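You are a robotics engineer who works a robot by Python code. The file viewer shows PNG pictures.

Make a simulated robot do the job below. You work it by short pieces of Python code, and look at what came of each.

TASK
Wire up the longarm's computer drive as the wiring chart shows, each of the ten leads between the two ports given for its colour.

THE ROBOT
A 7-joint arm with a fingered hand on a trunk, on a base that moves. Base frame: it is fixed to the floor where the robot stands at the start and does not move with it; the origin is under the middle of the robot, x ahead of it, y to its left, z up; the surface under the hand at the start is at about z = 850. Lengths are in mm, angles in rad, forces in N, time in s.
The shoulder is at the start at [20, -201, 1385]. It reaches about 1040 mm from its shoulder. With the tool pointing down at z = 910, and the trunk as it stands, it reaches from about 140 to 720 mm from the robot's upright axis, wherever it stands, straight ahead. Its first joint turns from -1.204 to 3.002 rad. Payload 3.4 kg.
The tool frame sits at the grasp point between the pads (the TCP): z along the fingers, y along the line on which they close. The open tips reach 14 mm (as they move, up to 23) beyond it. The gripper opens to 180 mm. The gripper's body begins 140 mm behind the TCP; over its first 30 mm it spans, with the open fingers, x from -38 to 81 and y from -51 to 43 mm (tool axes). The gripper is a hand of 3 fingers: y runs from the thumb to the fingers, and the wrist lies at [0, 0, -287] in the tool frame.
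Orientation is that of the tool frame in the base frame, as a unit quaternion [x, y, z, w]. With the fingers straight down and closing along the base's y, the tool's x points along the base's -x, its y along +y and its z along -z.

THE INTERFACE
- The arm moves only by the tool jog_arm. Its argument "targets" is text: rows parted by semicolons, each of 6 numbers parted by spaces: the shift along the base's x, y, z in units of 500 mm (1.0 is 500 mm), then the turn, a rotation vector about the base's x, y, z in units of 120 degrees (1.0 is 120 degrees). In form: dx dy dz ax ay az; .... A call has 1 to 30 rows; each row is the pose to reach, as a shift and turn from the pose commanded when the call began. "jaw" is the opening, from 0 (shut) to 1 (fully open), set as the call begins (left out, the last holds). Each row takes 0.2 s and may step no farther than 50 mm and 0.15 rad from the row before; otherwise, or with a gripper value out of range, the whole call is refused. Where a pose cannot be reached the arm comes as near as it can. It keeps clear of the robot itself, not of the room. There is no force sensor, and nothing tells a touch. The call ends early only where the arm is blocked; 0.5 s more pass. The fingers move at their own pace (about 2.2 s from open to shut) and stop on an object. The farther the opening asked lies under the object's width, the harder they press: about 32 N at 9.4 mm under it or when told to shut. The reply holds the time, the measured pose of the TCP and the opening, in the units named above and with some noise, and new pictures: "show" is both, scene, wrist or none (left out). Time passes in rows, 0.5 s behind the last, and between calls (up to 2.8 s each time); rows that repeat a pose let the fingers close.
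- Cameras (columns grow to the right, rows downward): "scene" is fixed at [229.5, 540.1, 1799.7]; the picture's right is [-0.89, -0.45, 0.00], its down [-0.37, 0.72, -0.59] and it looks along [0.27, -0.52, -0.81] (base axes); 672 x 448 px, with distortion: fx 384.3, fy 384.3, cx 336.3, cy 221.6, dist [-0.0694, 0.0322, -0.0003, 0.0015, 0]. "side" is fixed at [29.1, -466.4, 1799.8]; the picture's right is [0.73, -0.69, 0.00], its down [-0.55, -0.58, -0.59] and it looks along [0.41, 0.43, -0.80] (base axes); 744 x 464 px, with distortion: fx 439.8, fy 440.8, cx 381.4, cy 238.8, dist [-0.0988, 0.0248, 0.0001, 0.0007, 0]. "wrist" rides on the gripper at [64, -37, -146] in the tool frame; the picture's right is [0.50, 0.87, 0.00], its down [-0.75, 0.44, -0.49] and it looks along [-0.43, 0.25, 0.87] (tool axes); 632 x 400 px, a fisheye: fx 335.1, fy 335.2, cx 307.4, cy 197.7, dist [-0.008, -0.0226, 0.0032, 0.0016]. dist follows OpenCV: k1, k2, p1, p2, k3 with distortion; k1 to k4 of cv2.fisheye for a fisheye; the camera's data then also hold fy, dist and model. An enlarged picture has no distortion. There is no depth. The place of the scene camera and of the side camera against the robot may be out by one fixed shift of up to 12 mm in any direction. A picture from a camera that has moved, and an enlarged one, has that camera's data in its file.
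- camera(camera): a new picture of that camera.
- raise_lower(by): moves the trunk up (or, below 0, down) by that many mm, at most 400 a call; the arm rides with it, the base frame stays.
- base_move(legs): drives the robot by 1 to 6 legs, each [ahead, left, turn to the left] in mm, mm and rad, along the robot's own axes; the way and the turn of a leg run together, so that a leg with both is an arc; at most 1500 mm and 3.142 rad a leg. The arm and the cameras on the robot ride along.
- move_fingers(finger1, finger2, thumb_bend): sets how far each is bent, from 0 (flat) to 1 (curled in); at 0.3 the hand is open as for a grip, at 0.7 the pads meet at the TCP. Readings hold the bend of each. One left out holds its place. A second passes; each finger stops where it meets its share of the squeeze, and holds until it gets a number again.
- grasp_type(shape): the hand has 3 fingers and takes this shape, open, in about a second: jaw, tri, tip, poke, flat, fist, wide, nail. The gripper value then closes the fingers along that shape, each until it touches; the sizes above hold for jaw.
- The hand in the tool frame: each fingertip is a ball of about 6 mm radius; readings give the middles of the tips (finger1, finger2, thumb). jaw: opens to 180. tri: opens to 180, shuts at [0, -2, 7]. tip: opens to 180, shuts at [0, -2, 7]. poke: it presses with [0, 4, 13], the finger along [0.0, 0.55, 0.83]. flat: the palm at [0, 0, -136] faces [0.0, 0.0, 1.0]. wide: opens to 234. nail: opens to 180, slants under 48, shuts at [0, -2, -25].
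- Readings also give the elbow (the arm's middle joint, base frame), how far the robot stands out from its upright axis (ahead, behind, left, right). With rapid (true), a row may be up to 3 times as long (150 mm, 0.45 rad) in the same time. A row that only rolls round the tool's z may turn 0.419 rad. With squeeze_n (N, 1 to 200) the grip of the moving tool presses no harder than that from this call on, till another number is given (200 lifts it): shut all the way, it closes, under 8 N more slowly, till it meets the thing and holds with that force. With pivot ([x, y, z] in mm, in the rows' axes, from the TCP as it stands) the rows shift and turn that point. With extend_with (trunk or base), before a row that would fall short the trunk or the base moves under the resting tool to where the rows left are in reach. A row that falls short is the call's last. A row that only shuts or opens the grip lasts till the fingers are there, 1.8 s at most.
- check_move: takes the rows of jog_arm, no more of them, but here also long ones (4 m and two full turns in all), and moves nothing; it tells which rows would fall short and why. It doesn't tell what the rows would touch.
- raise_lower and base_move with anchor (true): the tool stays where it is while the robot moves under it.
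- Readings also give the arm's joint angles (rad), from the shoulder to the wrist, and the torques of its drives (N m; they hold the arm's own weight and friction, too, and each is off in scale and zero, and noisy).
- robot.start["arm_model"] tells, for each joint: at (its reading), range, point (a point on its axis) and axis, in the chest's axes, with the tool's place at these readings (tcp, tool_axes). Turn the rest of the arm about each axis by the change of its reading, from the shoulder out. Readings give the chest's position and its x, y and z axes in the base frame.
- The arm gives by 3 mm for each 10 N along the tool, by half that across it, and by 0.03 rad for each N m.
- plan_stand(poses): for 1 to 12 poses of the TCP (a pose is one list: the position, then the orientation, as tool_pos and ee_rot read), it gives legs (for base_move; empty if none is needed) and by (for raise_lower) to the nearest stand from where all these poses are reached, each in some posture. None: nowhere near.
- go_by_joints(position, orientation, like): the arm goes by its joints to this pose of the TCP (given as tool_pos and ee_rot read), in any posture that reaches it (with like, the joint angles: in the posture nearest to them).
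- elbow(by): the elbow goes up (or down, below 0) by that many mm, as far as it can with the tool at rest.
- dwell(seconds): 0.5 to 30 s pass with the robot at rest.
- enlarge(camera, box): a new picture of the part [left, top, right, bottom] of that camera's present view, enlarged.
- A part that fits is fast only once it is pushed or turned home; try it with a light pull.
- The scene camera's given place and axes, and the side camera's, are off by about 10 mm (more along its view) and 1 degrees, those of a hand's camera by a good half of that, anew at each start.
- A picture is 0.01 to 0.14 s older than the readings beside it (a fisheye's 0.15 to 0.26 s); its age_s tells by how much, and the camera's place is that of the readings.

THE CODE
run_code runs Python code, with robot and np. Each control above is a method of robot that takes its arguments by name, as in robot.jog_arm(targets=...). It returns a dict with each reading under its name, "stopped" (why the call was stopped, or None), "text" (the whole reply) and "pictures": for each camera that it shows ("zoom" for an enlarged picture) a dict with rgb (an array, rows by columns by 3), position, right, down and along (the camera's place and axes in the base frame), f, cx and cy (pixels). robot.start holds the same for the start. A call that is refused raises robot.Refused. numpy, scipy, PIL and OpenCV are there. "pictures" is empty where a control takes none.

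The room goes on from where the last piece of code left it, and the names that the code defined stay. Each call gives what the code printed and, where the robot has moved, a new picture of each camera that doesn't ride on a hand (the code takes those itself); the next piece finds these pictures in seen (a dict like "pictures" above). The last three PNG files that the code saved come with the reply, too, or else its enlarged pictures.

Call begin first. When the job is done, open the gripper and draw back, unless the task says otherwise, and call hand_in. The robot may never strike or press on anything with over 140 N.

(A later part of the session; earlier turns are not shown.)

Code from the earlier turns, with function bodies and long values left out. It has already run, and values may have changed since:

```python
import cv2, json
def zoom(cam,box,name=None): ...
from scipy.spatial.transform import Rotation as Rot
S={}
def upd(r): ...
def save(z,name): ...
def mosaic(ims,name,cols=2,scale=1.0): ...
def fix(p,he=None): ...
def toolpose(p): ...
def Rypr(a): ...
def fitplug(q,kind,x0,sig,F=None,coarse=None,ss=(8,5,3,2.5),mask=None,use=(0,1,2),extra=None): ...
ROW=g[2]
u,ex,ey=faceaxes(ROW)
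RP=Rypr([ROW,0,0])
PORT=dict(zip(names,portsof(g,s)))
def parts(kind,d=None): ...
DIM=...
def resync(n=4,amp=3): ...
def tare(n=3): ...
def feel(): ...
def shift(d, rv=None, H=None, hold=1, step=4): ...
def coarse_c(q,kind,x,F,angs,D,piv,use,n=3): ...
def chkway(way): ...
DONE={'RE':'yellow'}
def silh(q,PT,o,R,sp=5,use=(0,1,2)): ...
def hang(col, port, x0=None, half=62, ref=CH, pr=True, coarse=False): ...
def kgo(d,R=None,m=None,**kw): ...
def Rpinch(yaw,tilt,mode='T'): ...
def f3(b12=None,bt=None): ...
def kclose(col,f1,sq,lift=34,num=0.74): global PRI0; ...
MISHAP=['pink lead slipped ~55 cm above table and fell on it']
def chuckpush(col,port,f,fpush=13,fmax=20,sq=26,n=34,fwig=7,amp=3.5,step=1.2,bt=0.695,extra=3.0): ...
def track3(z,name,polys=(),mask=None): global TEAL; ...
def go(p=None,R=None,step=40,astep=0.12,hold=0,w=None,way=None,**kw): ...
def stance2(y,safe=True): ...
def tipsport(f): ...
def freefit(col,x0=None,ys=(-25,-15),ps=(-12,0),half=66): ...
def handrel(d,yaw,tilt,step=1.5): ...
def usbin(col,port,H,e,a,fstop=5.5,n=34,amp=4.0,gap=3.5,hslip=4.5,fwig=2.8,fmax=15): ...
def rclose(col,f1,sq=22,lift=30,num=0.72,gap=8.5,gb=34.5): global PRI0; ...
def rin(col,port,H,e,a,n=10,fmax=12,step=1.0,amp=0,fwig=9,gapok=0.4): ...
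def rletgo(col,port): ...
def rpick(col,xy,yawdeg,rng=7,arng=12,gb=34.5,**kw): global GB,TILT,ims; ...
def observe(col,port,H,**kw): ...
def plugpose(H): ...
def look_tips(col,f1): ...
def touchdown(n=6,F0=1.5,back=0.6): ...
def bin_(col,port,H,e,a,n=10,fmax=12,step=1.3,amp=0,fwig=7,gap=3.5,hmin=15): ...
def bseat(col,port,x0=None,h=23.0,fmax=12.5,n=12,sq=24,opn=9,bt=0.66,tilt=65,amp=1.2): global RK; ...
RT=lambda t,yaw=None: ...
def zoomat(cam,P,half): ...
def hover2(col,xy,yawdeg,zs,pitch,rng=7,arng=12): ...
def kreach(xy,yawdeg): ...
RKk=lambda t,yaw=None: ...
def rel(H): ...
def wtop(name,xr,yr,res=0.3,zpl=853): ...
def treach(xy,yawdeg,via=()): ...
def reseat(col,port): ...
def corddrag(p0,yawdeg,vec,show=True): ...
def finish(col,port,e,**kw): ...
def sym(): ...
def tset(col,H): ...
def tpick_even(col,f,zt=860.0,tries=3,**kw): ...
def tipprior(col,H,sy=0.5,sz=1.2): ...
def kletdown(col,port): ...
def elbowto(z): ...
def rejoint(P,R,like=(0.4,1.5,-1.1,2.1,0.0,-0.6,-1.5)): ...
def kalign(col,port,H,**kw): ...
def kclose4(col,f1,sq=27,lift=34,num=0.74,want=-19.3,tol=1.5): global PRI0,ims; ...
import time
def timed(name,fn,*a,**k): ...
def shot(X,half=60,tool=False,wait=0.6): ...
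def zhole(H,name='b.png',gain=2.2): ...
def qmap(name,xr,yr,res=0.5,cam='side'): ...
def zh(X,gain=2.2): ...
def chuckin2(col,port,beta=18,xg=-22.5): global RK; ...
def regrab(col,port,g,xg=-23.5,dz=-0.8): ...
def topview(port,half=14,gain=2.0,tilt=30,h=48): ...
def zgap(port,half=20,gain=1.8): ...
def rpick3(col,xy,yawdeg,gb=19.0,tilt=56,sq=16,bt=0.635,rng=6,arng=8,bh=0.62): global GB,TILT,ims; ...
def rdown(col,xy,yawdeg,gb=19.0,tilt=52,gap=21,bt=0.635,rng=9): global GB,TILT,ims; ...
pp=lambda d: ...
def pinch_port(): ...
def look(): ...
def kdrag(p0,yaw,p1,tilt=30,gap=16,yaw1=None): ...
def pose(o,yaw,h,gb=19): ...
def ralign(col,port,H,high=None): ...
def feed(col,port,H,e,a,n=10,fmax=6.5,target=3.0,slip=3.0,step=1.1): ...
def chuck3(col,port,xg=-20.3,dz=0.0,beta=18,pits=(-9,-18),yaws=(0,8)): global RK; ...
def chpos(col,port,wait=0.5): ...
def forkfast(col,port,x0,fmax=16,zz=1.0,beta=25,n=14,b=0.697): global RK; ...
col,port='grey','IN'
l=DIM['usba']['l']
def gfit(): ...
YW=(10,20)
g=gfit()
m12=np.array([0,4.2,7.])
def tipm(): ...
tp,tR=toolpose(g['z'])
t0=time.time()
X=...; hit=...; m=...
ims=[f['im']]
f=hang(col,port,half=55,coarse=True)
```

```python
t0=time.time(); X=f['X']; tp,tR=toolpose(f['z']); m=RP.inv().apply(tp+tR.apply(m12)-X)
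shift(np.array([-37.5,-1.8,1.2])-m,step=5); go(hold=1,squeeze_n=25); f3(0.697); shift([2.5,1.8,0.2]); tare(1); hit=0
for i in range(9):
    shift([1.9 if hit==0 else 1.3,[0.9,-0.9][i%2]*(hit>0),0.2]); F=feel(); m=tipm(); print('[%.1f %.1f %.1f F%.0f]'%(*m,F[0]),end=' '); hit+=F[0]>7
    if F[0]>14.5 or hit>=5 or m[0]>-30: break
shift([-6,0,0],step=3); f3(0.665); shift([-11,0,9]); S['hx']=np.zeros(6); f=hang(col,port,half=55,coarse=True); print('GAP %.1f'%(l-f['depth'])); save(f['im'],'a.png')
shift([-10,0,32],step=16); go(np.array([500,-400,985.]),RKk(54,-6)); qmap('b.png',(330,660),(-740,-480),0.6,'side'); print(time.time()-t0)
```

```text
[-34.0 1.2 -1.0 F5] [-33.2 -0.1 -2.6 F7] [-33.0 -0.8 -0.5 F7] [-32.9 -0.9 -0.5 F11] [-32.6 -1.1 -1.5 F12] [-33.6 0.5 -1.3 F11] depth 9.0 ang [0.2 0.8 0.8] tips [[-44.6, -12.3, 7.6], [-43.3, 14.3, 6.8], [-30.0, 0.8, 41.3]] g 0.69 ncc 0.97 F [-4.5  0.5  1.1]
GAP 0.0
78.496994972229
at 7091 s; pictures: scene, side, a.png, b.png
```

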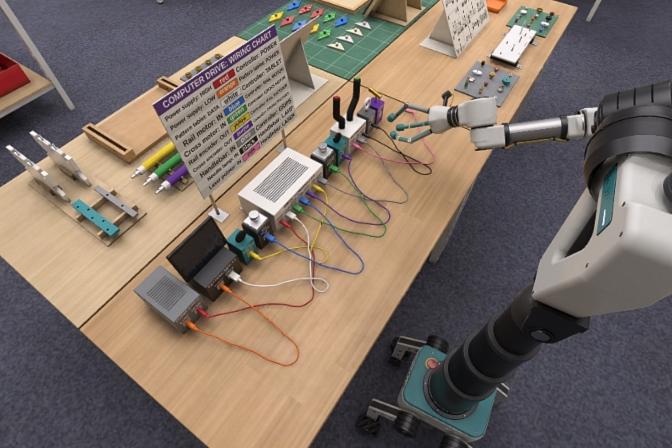

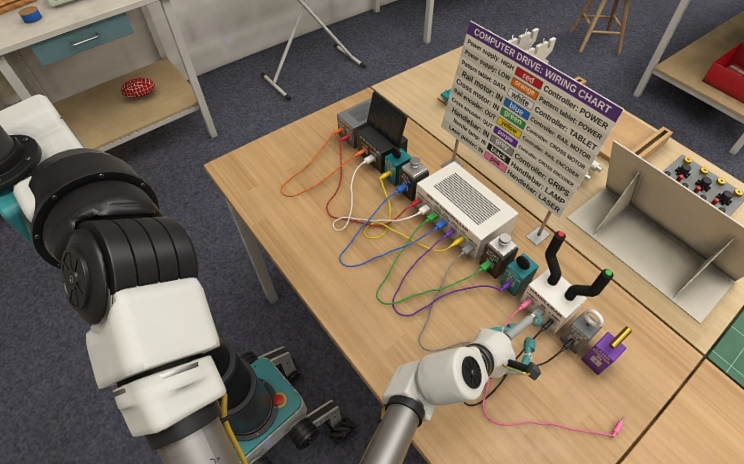

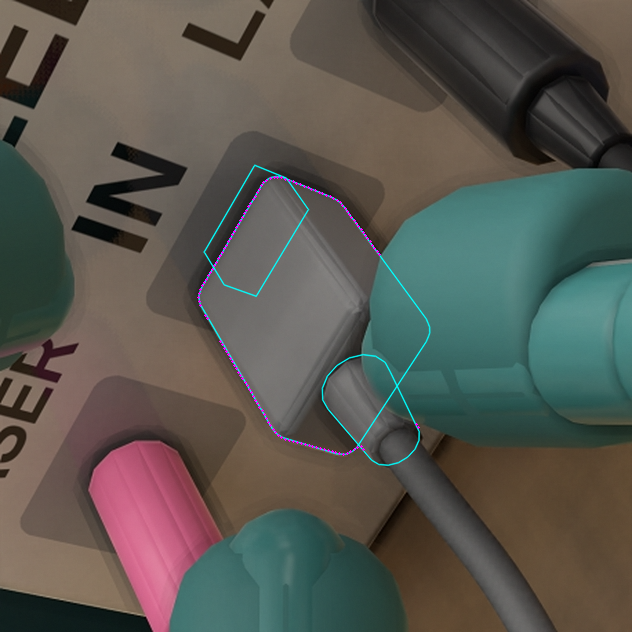

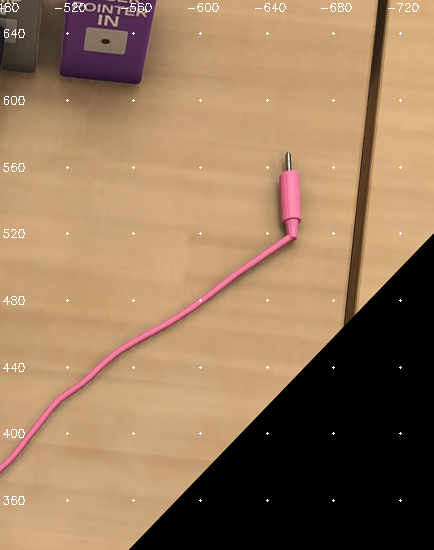

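```python
t0=time.time(); DONE['IN']='grey gap0 (reseated)'
stance2(-125,safe=False); col,port='pink','LP'
f1=rdown(col,(555,-656),2,gb=19,tilt=54,gap=17.5,rng=8)
H=kclose(col,f1,16,30); mosaic(ims,'a.png',cols=4,scale=0.6); print('sym', sym(), S['last']['joint angles'], time.time()-t0)
```

```text
base [0.4, -129.1, -0.005] tool [499.0, -631.4, 984.7] elbow [-81.4, -658.8, 1241.7]
13 [ 551.54 -655.97  856.45] ypr [2.96 0.03 0.01] good 0.73 rms 0.43 [[-21.0, -14.4, 14.7], [-20.4, 15.5, 13.3]] [-1.9 -0.5  1.8]
5 [ 551.36 -655.79  856.46] ypr [ 2.96 -0.04 -0.01] good 0.80 rms 0.49 [[-21.4, -15.2, 6.8], [-21.5, 14.7, 5.5]] [ 0.6 -0.5  0.5]
 -1.9 -0.4 -5.8
closed [[10.2, 3.1, 6.4], [-11.4, 4.6, 5.2]] [ 1.1  0.1 -0.6]
held [21.22 -0.02  1.87] ypr [-1.71 -0.55  0.  ] good 0.77 rms 0.42 [0.6 1.7] balls [0.8 0.6 3.2] [[10.2, 3.1, 6.4], [-11.4, 4.6, 5.2]] [0.68, 0.68]
sym True [-0.396, 1.038, -0.216, 1.642, 0.049, -0.157, -2.178] 89.33898305892944
at 7116 s; pictures: scene, side, a.png
```

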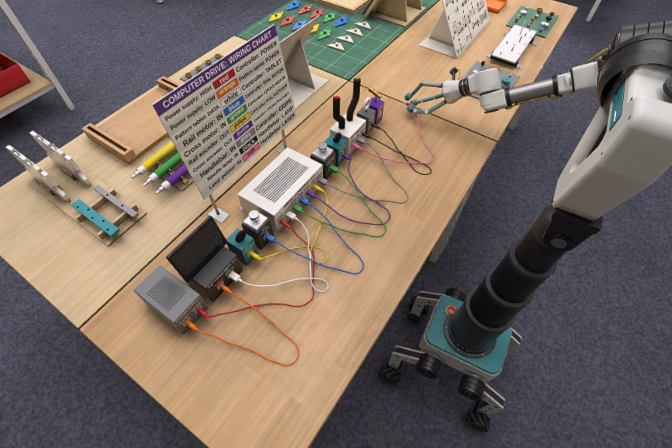

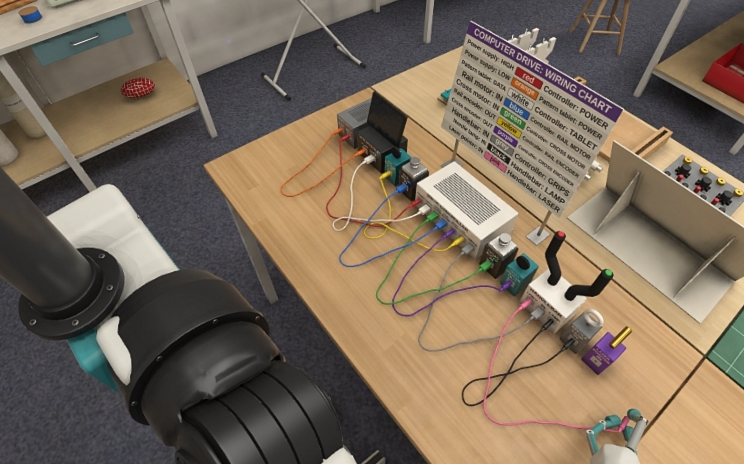

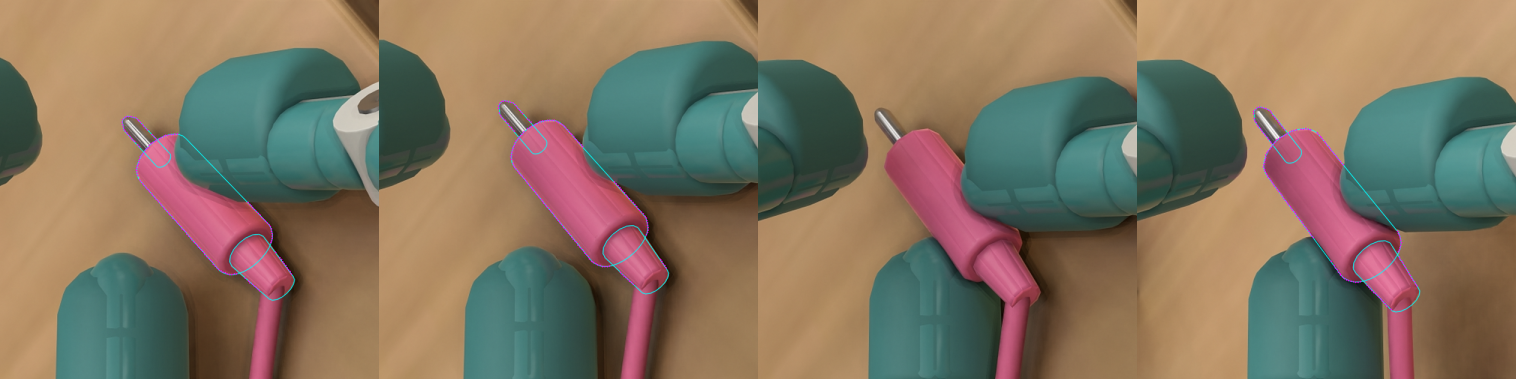

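```python
t0=time.time()
go(np.array([545,-560,895.]),RKk(54,-5),step=14)
H,e,a=ralign(col,port,H)
H,e,a=feed(col,port,H,e,a,n=10,slip=1.8,fmax=6,target=5,step=1.5); print(time.time()-t0)
```

```text
e [-7.77  0.46  3.61] ang [-0.2 -0.  -0.3] hand 21.1 [0.5 1.7] [-1.9 -0.6] g 0.79 ncc 0.88 F [ 1.1 -0.2 -0.5]
e [-4.64  0.33  0.4 ] ang [-0.3 -0.  -0.2] hand 21.0 [0.5 1.7] [-1.9 -0.4] g 0.80 ncc 0.86 F [ 0.6 -0.3 -0.1]
e [-2.1  -0.9   0.91] ang [-0.3  0.  -0.2] hand 21.0 [0.5 1.7] [-2.  -0.4] g 0.79 ncc 0.82 F [-0.2 -0.3  0.7]
[[10.2, 3.1, 6.4], [-11.4, 4.6, 5.2], [-0.7, -22.1, 6.7]]
 [-0.3 -0.3 0.3 a-0,0 h21.0 z1.7 F0.9 w21.7] [0.9 0.0 0.9 a-0,0 h21.0 z1.7 F1.1 w21.7] [1.9 -0.0 0.1 a-1,0 h20.8 z1.7 F2.2 w21.2] [2.3 -0.1 0.2 a0,2 h20.5 z1.6 F2.1 w21.2] [2.9 -0.1 0.2 a-1,2 h20.0 z1.6 F4.3 w21.2] [3.6 -0.0 0.1 a-0,2 h19.6 z1.5 F4.9 w21.0] [4.0 -0.1 0.3 a-1,2 h18.7 z1.4 F5.9 w20.6]
tips in port [[-28.9, -8.9, 1.1], [-28.4, 11.6, 2.0], [-11.3, 1.4, 23.1]] ray [ 0.68  0.35 -0.64] [ 5.7 -0.7 -0.3]
103.84176850318909
at 7132 s; pictures: scene, side, a.png, b.png
```

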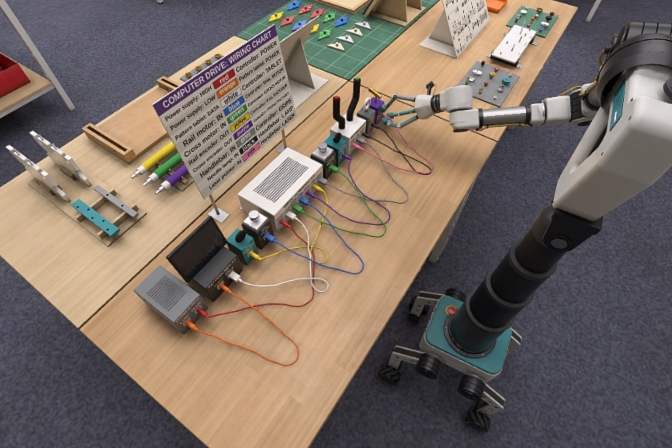

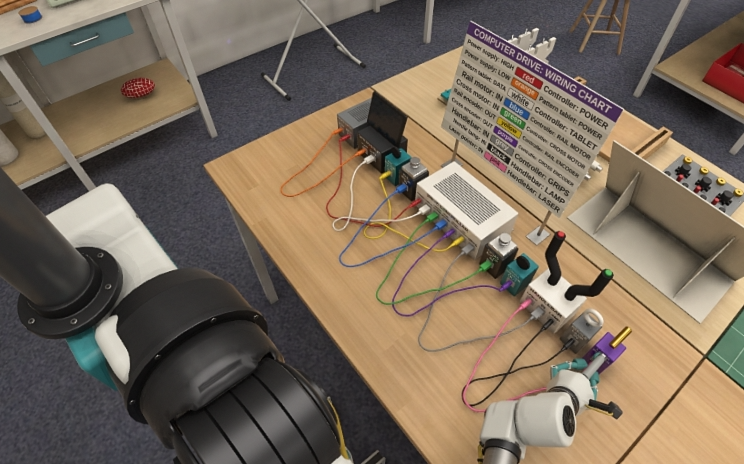

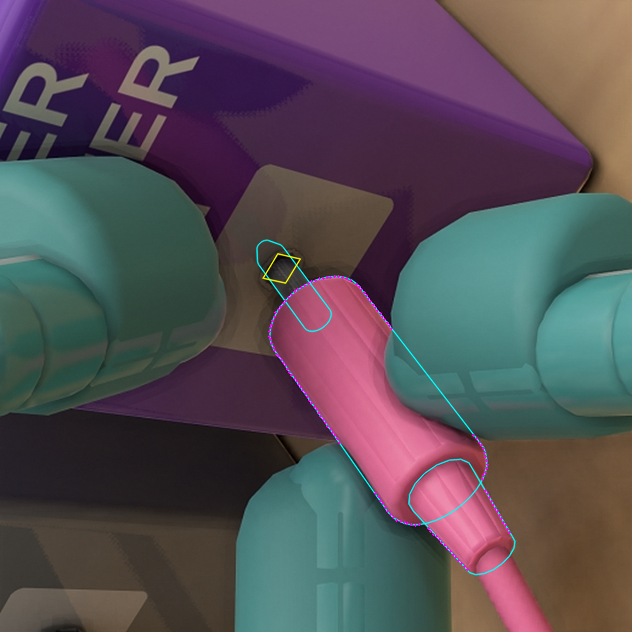

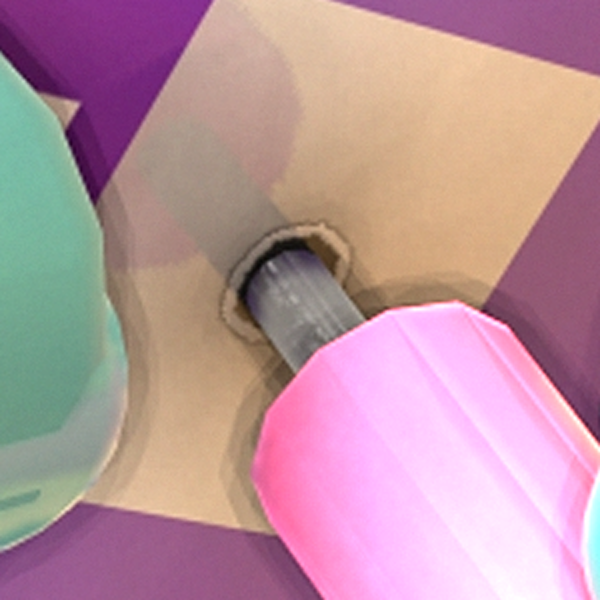

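```python
t0=time.time()
shift([0,0,-1.6]); shift([-0.8,0,-1.4]); f3(0.652); shift([-9,0,3],step=4); COPEN=(0.648,0.625); f3(*COPEN)
f=chuck3(col,port,xg=-21,pits=(-4,-11),yaws=(-3,)); print(time.time()-t0)
f=chuckpush(col,port,f,n=30,extra=2.5,bt=0.692,fwig=5.5,step=1.4); print(time.time()-t0)
```

```text
tip [ 3.8 -0.1  0.4] ang [-0.8 -2.1  1.1] tips [[-27.6, -17.5, -1.2], [-29.4, 16.5, -2.2], [-7.5, 1.6, 25.1]] g 0.92
tip [ 5.9  0.3 -0.1] ang [-2.5 -4.6  2.5] tips [[-35.8, -19.0, -4.3], [-37.6, 15.0, -5.9], [-23.8, 0.3, 26.4]] g 0.90
move [12.1  1.2 -3.2]
25.865031242370605
grip [[7.6, 4.9, 5.9], [-7.2, 4.8, 5.2], [-0.2, -12.0, 7.3]] [ 1.   0.2 -2.9]
gap0 7.7  [0.0 1.0 -0.9|0,-2] [0.2 0.2 -1.2|3,-3] [0.5 0.6 -0.4|6,-3] [2.9 -2.6 -1.1|4,-1] [3.4 -0.1 0.0|7,-3] [3.8 1.2 -1.0|8,-3] [4.5 -0.2 0.7|8,-2] [5.1 -0.0 -0.9|11,-3] [5.7 -2.3 -0.0|9,-2] [7.2 0.8 -0.4|14,-4] [6.9 0.6 -0.3|10,-2] [9.1 0.9 -2.6|10,-2] [11.0 -1.2 -2.8|9,-1] [11.4 0.3 0.0|14,-3] [11.6 0.8 -0.3|11,-1]
[[6.7, 8.7, 6.2], [-6.8, 7.7, 4.8], [0.0, -8.0, 7.8]]
depth 13.9 ang [-0.8  0.7  0.8] tips [[-36.0, -16.0, -2.3], [-36.0, 17.9, -3.4], [-26.5, 2.0, 29.2]] g 0.92 ncc 0.92 F [-2.  -0.4  0.8]
GAP -0.2
101.83207297325134
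at 7162 s; pictures: scene, side, b.png, c.png, a.png
```

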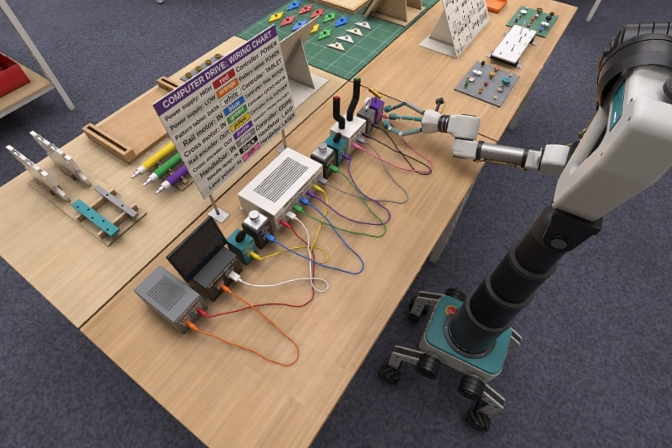

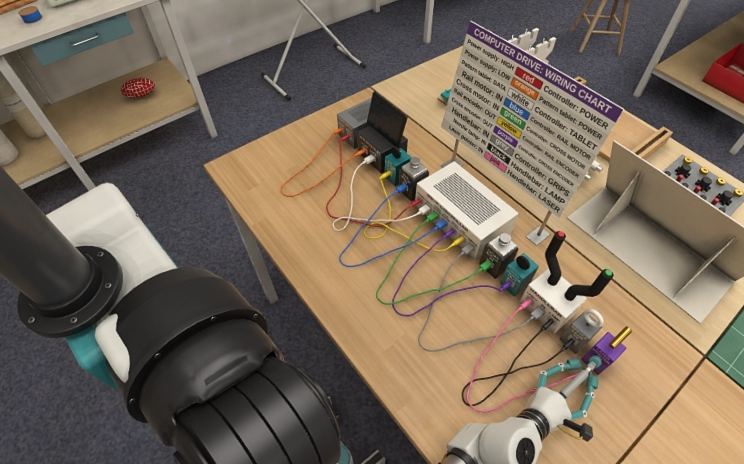

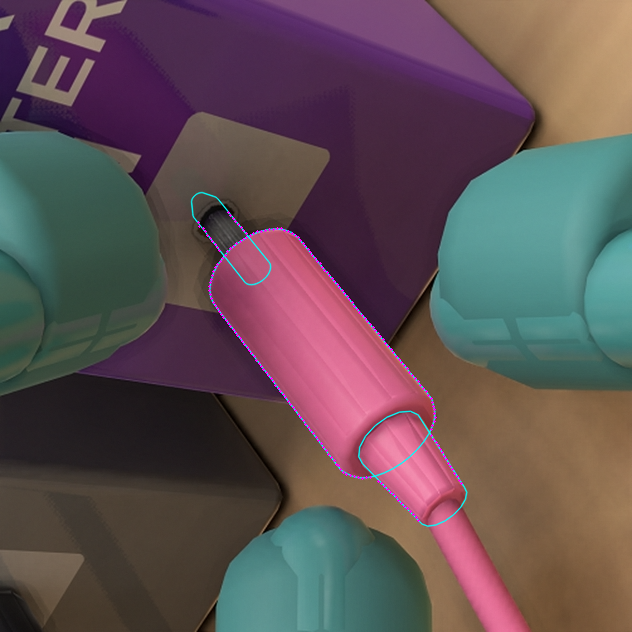

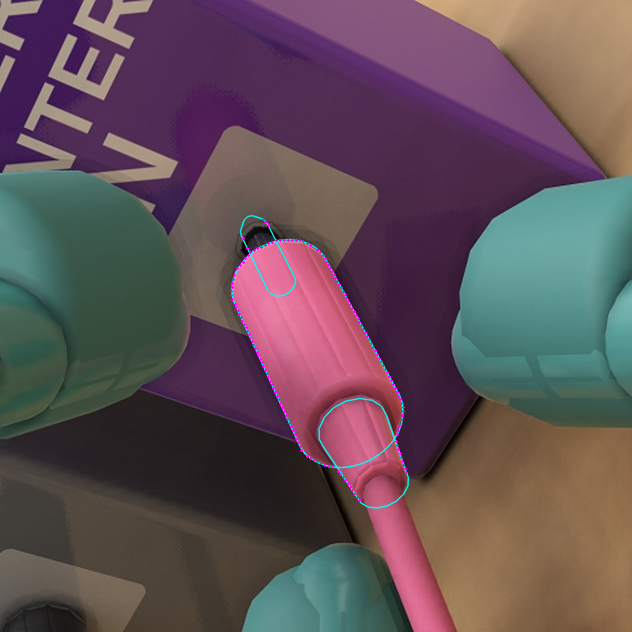

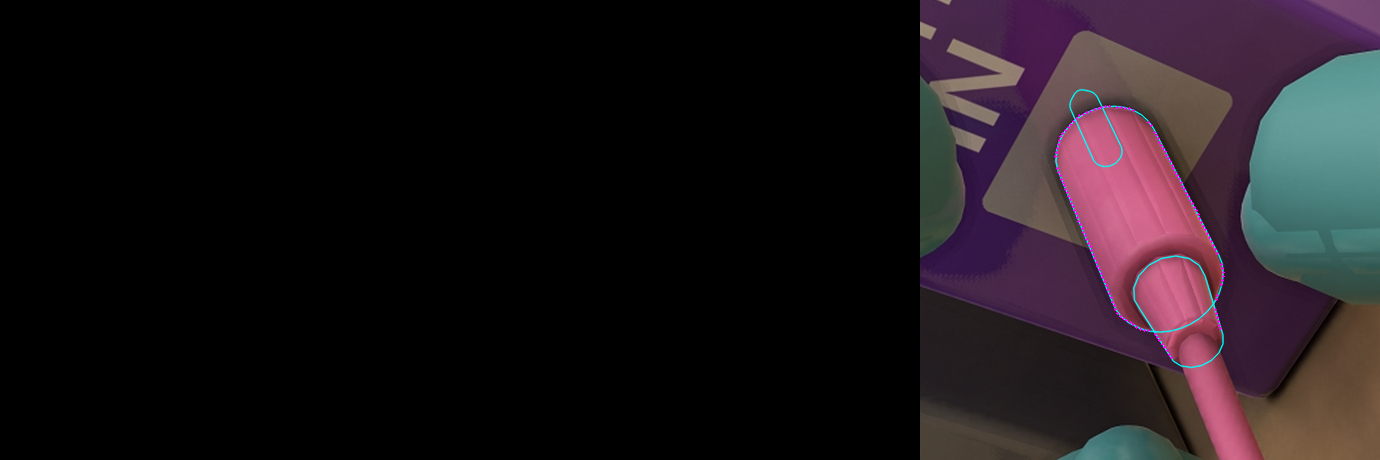

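```python
t0=time.time(); DONE['LP']='pink gap0'
shift([-14,0,24],step=12); shift([-20,0,30],step=20); f3(0.6,0.645)
def sweep(groups):
    out=[]
    for gp in groups:
        P,R=topview(gp[0]); P=P+[-6,0,4]; t=chkway([(P,R)]); assert t.startswith('every'),t
        go(P,R,step=30,astep=0.14,hold=1); upd(robot.dwell(seconds=0.5))
        c=np.mean([PORT[k] for k in gp],0); p,z=shot(c-8*u,22+10*len(gp),wait=0); im=np.clip(z['rgb']*1.45,0,255).astype(np.uint8); cv2.putText(im,' '.join(gp),(8,24),0,0.7,(255,255,0),2); out.append(im)
    return out
stance2(20,safe=False)
ims=sweep([('NL',),('IN','LAMP'),('LASER','IN')]); mosaic(ims,'a.png',cols=3); print(time.time()-t0)
go(S['p']+[-25,0,15]); stance2(400,safe=False)
ims=sweep([('RM','CE'),('CM','RM'),('POWER','TABLET')]); mosaic(ims,'b.png',cols=3); print(time.time()-t0)
```

```text
base [-4.6, 13.4, 0.002] tool [541.5, -402.7, 947.6] elbow [-88.6, -340.2, 1084.2]
53.29001259803772
base [3.4, 395.0, -0.004] tool [561.2, 21.3, 955.2] elbow [93.4, -127.3, 1216.9]
105.66106176376343
at 7198 s; pictures: scene, side, a.png, b.png
```

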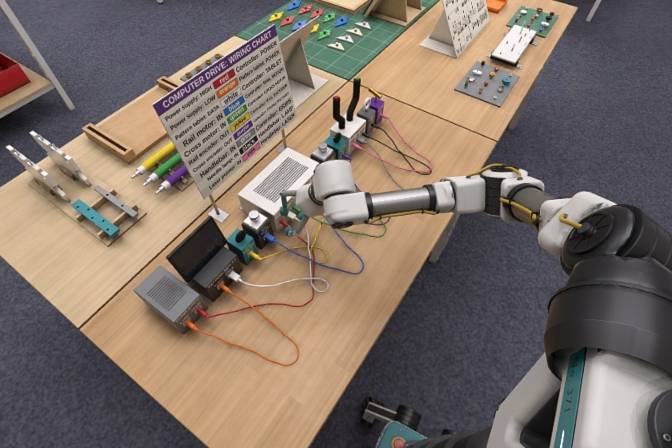

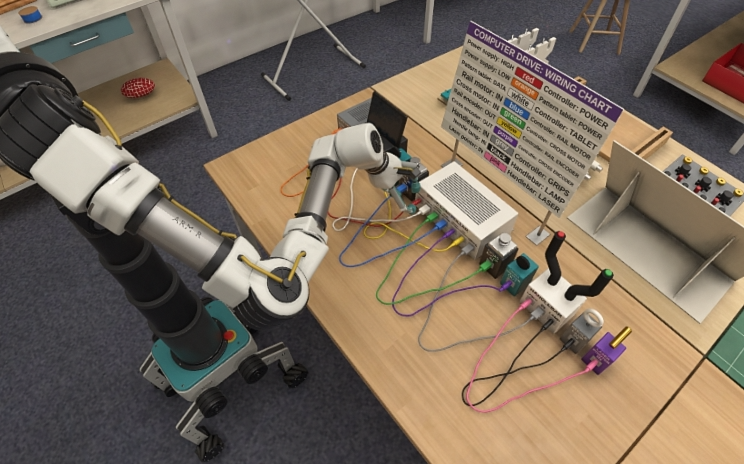

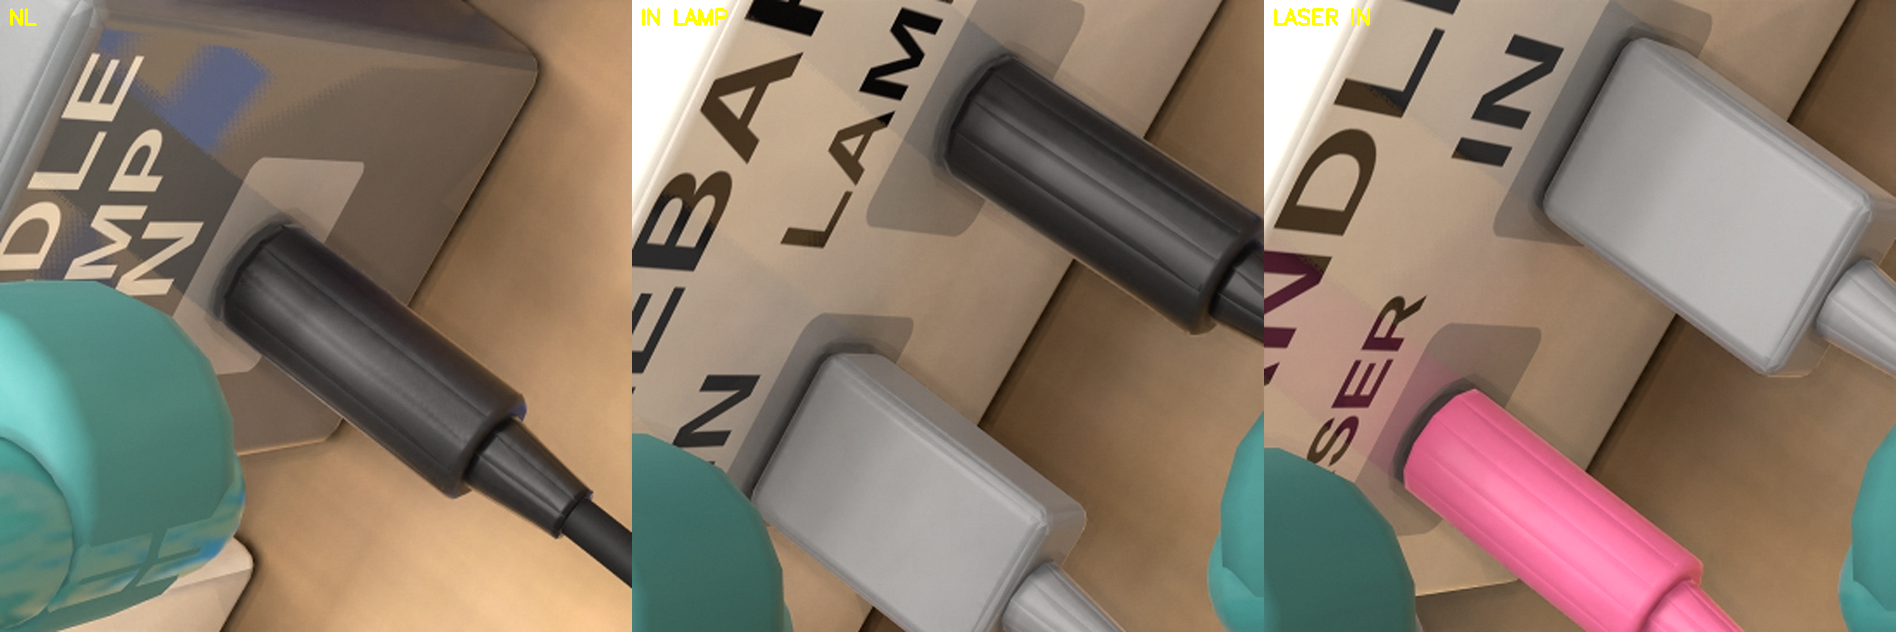

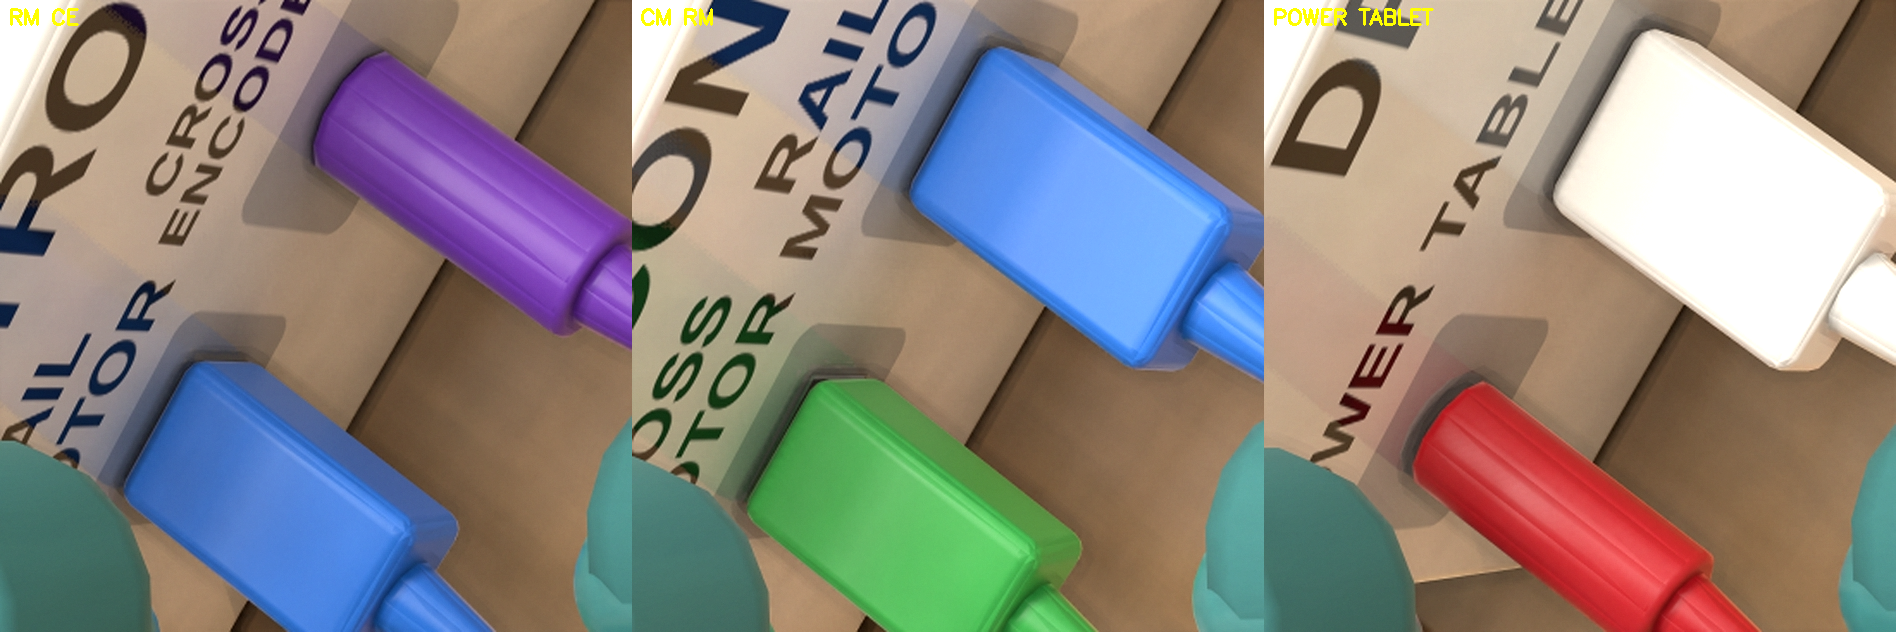

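```python
t0=time.time(); MISHAP.append('green CM levered out ~1 mm by finger during blue insertion')
col,port='green','CM'; l=DIM['usbb']['l']; RK=Rpinch(ROW,np.radians(65),'K'); go(hold=1,squeeze_n=25)
go(PORT[port]+RP.apply([-62,0,55]),RK,step=25,astep=0.12); f3(0.665,0.60); kgo([-46,0,22],m=m12,step=12); kgo([-44,0,7],m=m12,step=7,hold=1); resync(2)
f=hang(col,port,[-1,0,0,0,0,0],half=58,coarse=True); ims=[f['im']]; assert f['good']>0.5
X=f['X']; tp,tR=toolpose(f['z']); m=RP.inv().apply(tp+tR.apply(m12)-X); rear=f['x'][:3]+Rypr(f['x'][3:]).apply([-34,0,0])
shift(np.array([-37.5,rear[1],rear[2]+1.2])-m,step=5); f3(0.697); shift([1.5,-0.6*rear[1],0.2]); tare(1); hit=0
for i in range(10):
    shift([1.9 if hit==0 else 1.3,[0.8,-0.8][i%2]*(hit>0),0.2]); F=feel(); m=tipm(); print('[%.1f %.1f %.1f F%.0f]'%(*m,F[0]),end=' '); hit+=F[0]>7
    if F[0]>14.5 or hit>=5 or m[0]>-30: break
shift([-6,0,0],step=3); f3(0.665); shift([-11,0,9]); S['hx']=np.zeros(6); f=hang(col,port,half=55,coarse=True); print('GAP %.1f'%(l-f['depth'])); mosaic(ims+[f['im']],'a.png',cols=2); print(time.time()-t0)
```

```text
depth 11.7 ang [-1.5 -0.9 -0.4] tips [[-41.5, -14.6, 6.7], [-41.3, 11.8, 7.6], [-24.8, -0.1, 40.7]] g 0.77 ncc 0.96 F [ 6.9 -2.3  0.1]
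[-34.4 0.9 0.5 F4] [-34.0 1.0 0.6 F5] [-31.4 0.7 1.9 F8] [-33.3 1.2 0.1 F10] [-31.9 -1.2 -0.3 F8] [-31.9 -0.9 -0.7 F13] [-25.6 -0.8 3.5 F7] depth 12.6 ang [-0.2  2.2  0.5] tips [[-43.9, -12.8, 6.0], [-44.5, 13.6, 5.9], [-29.0, 1.2, 40.8]] g 0.68 ncc 0.97 F [-2.   0.3 -0.5]
GAP -0.3
113.45213532447815
at 7218 s; pictures: scene, side, a.png
```

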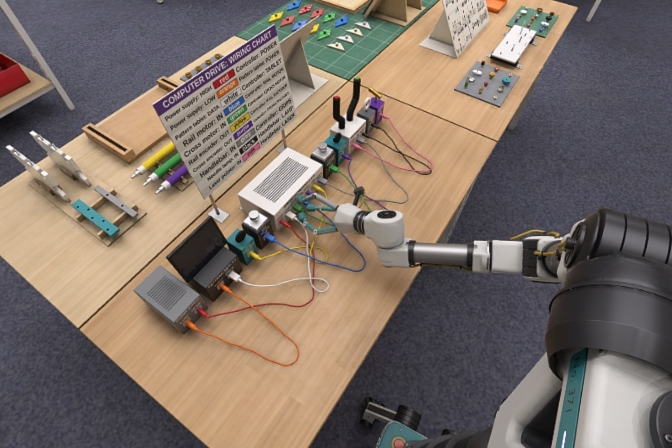

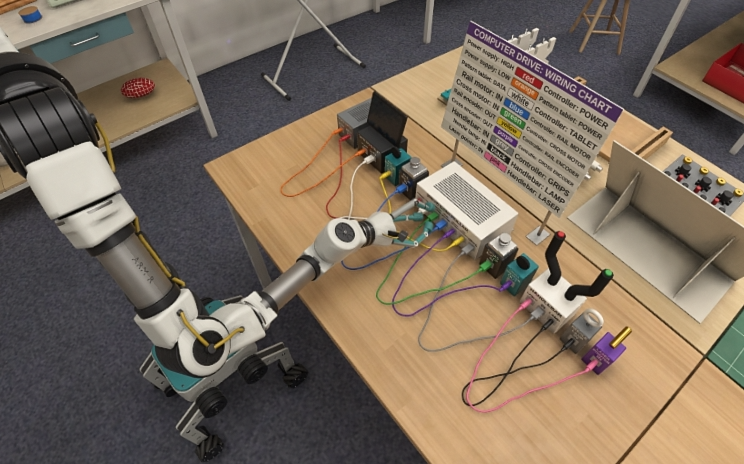

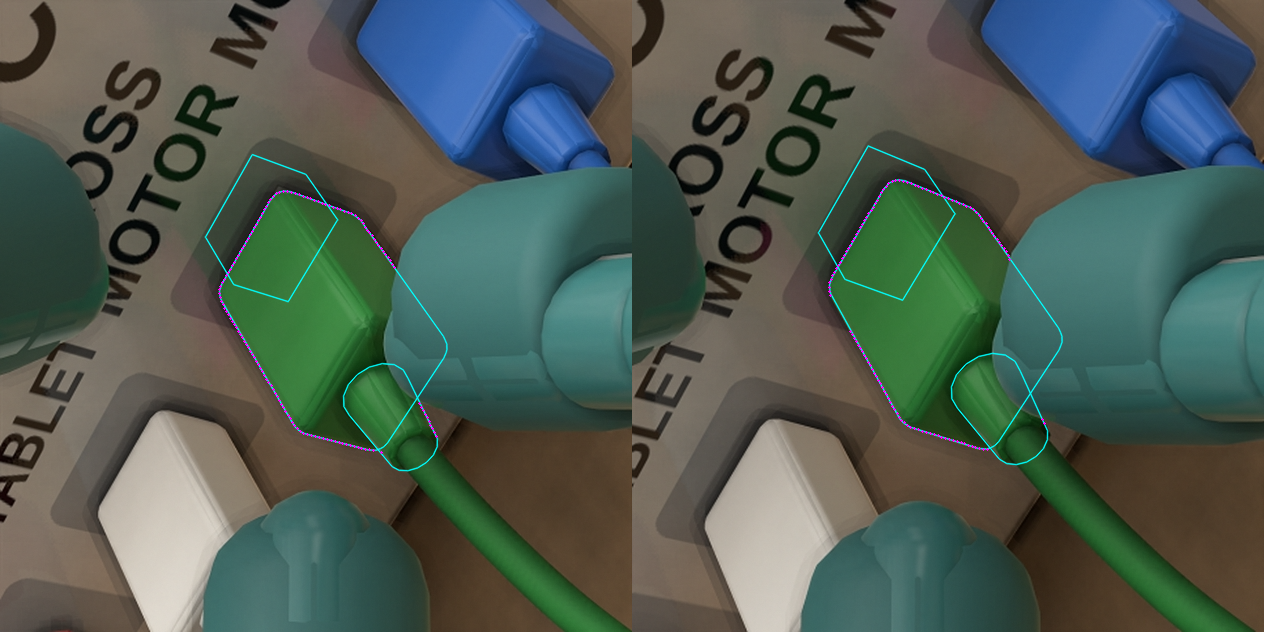

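```python
t0=time.time(); print(list(PORT))
shift([-10,0,30],step=15); f3(0.6,0.645)
def sweep(groups,back=6):
    out=[]
    for gp in groups:
        P,R=topview(gp[0]); P=P+[-back,0,4]; t=chkway([(P,R)])
        if not t.startswith('every'): print(gp,t); continue
        go(P,R,step=30,astep=0.14,hold=1); upd(robot.dwell(seconds=0.5))
        c=np.mean([PORT[k] for k in gp],0); p,z=shot(c-8*u,22+10*len(gp),wait=0); im=np.clip(z['rgb']*1.4,0,255).astype(np.uint8); cv2.putText(im,' '.join(gp),(8,24),0,0.7,(255,255,0),2); out.append(im)
    return out
ims=sweep([('TABLET','CM'),('RM','CE'),('RE','GRIPS'),('CMOT',),('CENC',)],back=9); mosaic(ims,'a.png',cols=3,scale=0.85); print(time.time()-t0)
```

```text
['CE', 'CENC', 'CM', 'CMOT', 'GRIPS', 'HIGH', 'IN', 'LAMP', 'LASER', 'LP', 'NL', 'POWER', 'RE', 'RENC', 'RM', 'RMOT', 'TABLET', 'TDATA', 'TPOW', 'LOW']
33.57714653015137
at 7230 s; pictures: scene, side, a.png
```

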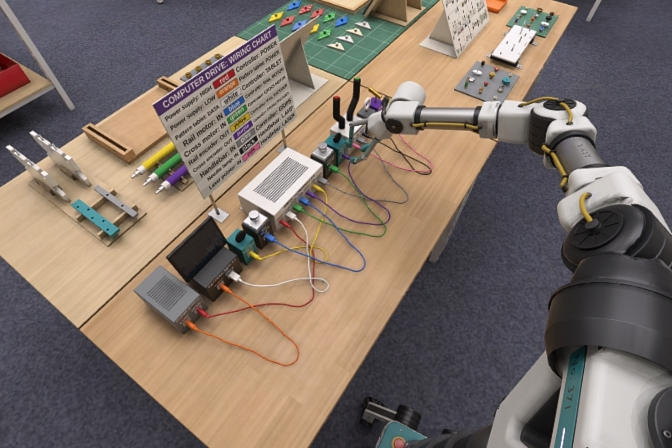

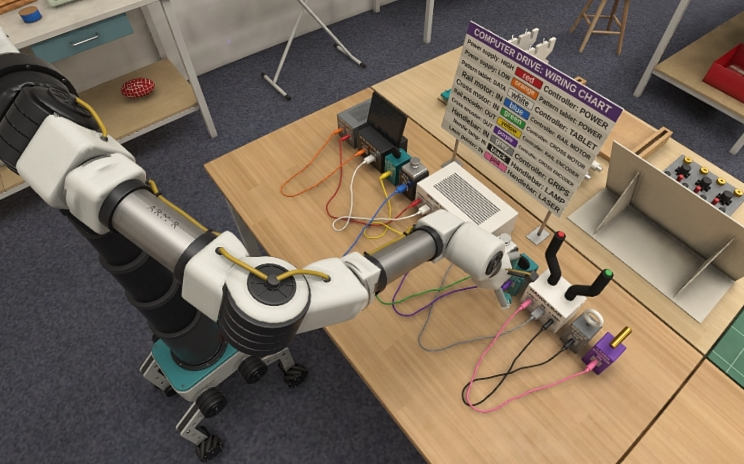

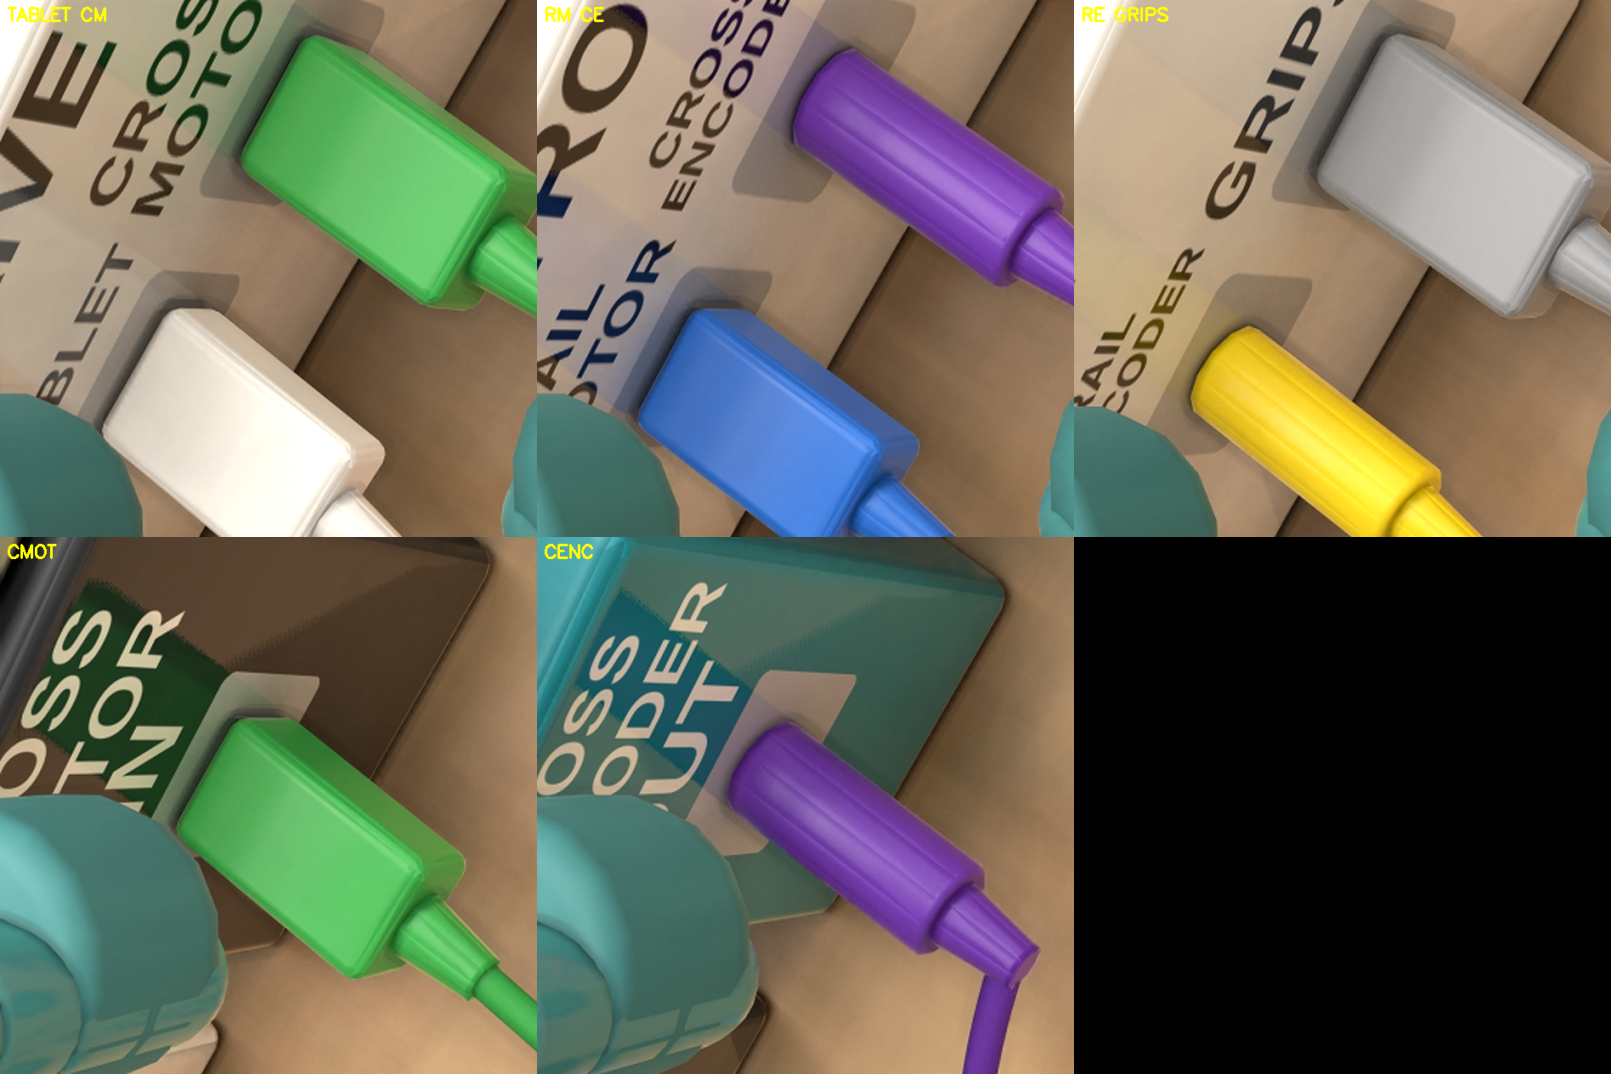

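```python
t0=time.time(); print({k:np.round(PORT[k][:2]) for k in ('RMOT','RENC','TDATA','TPOW','LOW','HIGH')})
go(np.array([545,-90,965.]),S['R']); stance2(700,safe=False)
ims=sweep([('RMOT',),('RENC',),('TDATA',),('TPOW',),('HIGH',),('LOW',)],back=20); mosaic(ims,'a.png',cols=3,scale=0.85)
go(np.array([520,230,1010.]),S['R']); z=zoom('side',[435,15,635,215]); save(z['rgb'],'b.png'); print(time.time()-t0)
```

```text
{'RMOT': array([680., 104.]), 'RENC': array([688., 173.]), 'TDATA': array([696., 252.]), 'TPOW': array([700., 292.]), 'LOW': array([713., 414.]), 'HIGH': array([709., 375.])}
base [6.6, 701.5, 0.005] tool [547.1, 214.7, 961.3] elbow [75.5, 126.4, 1340.8]
75.76023435592651
at 7255 s; pictures: scene, side, a.png, b.png
```

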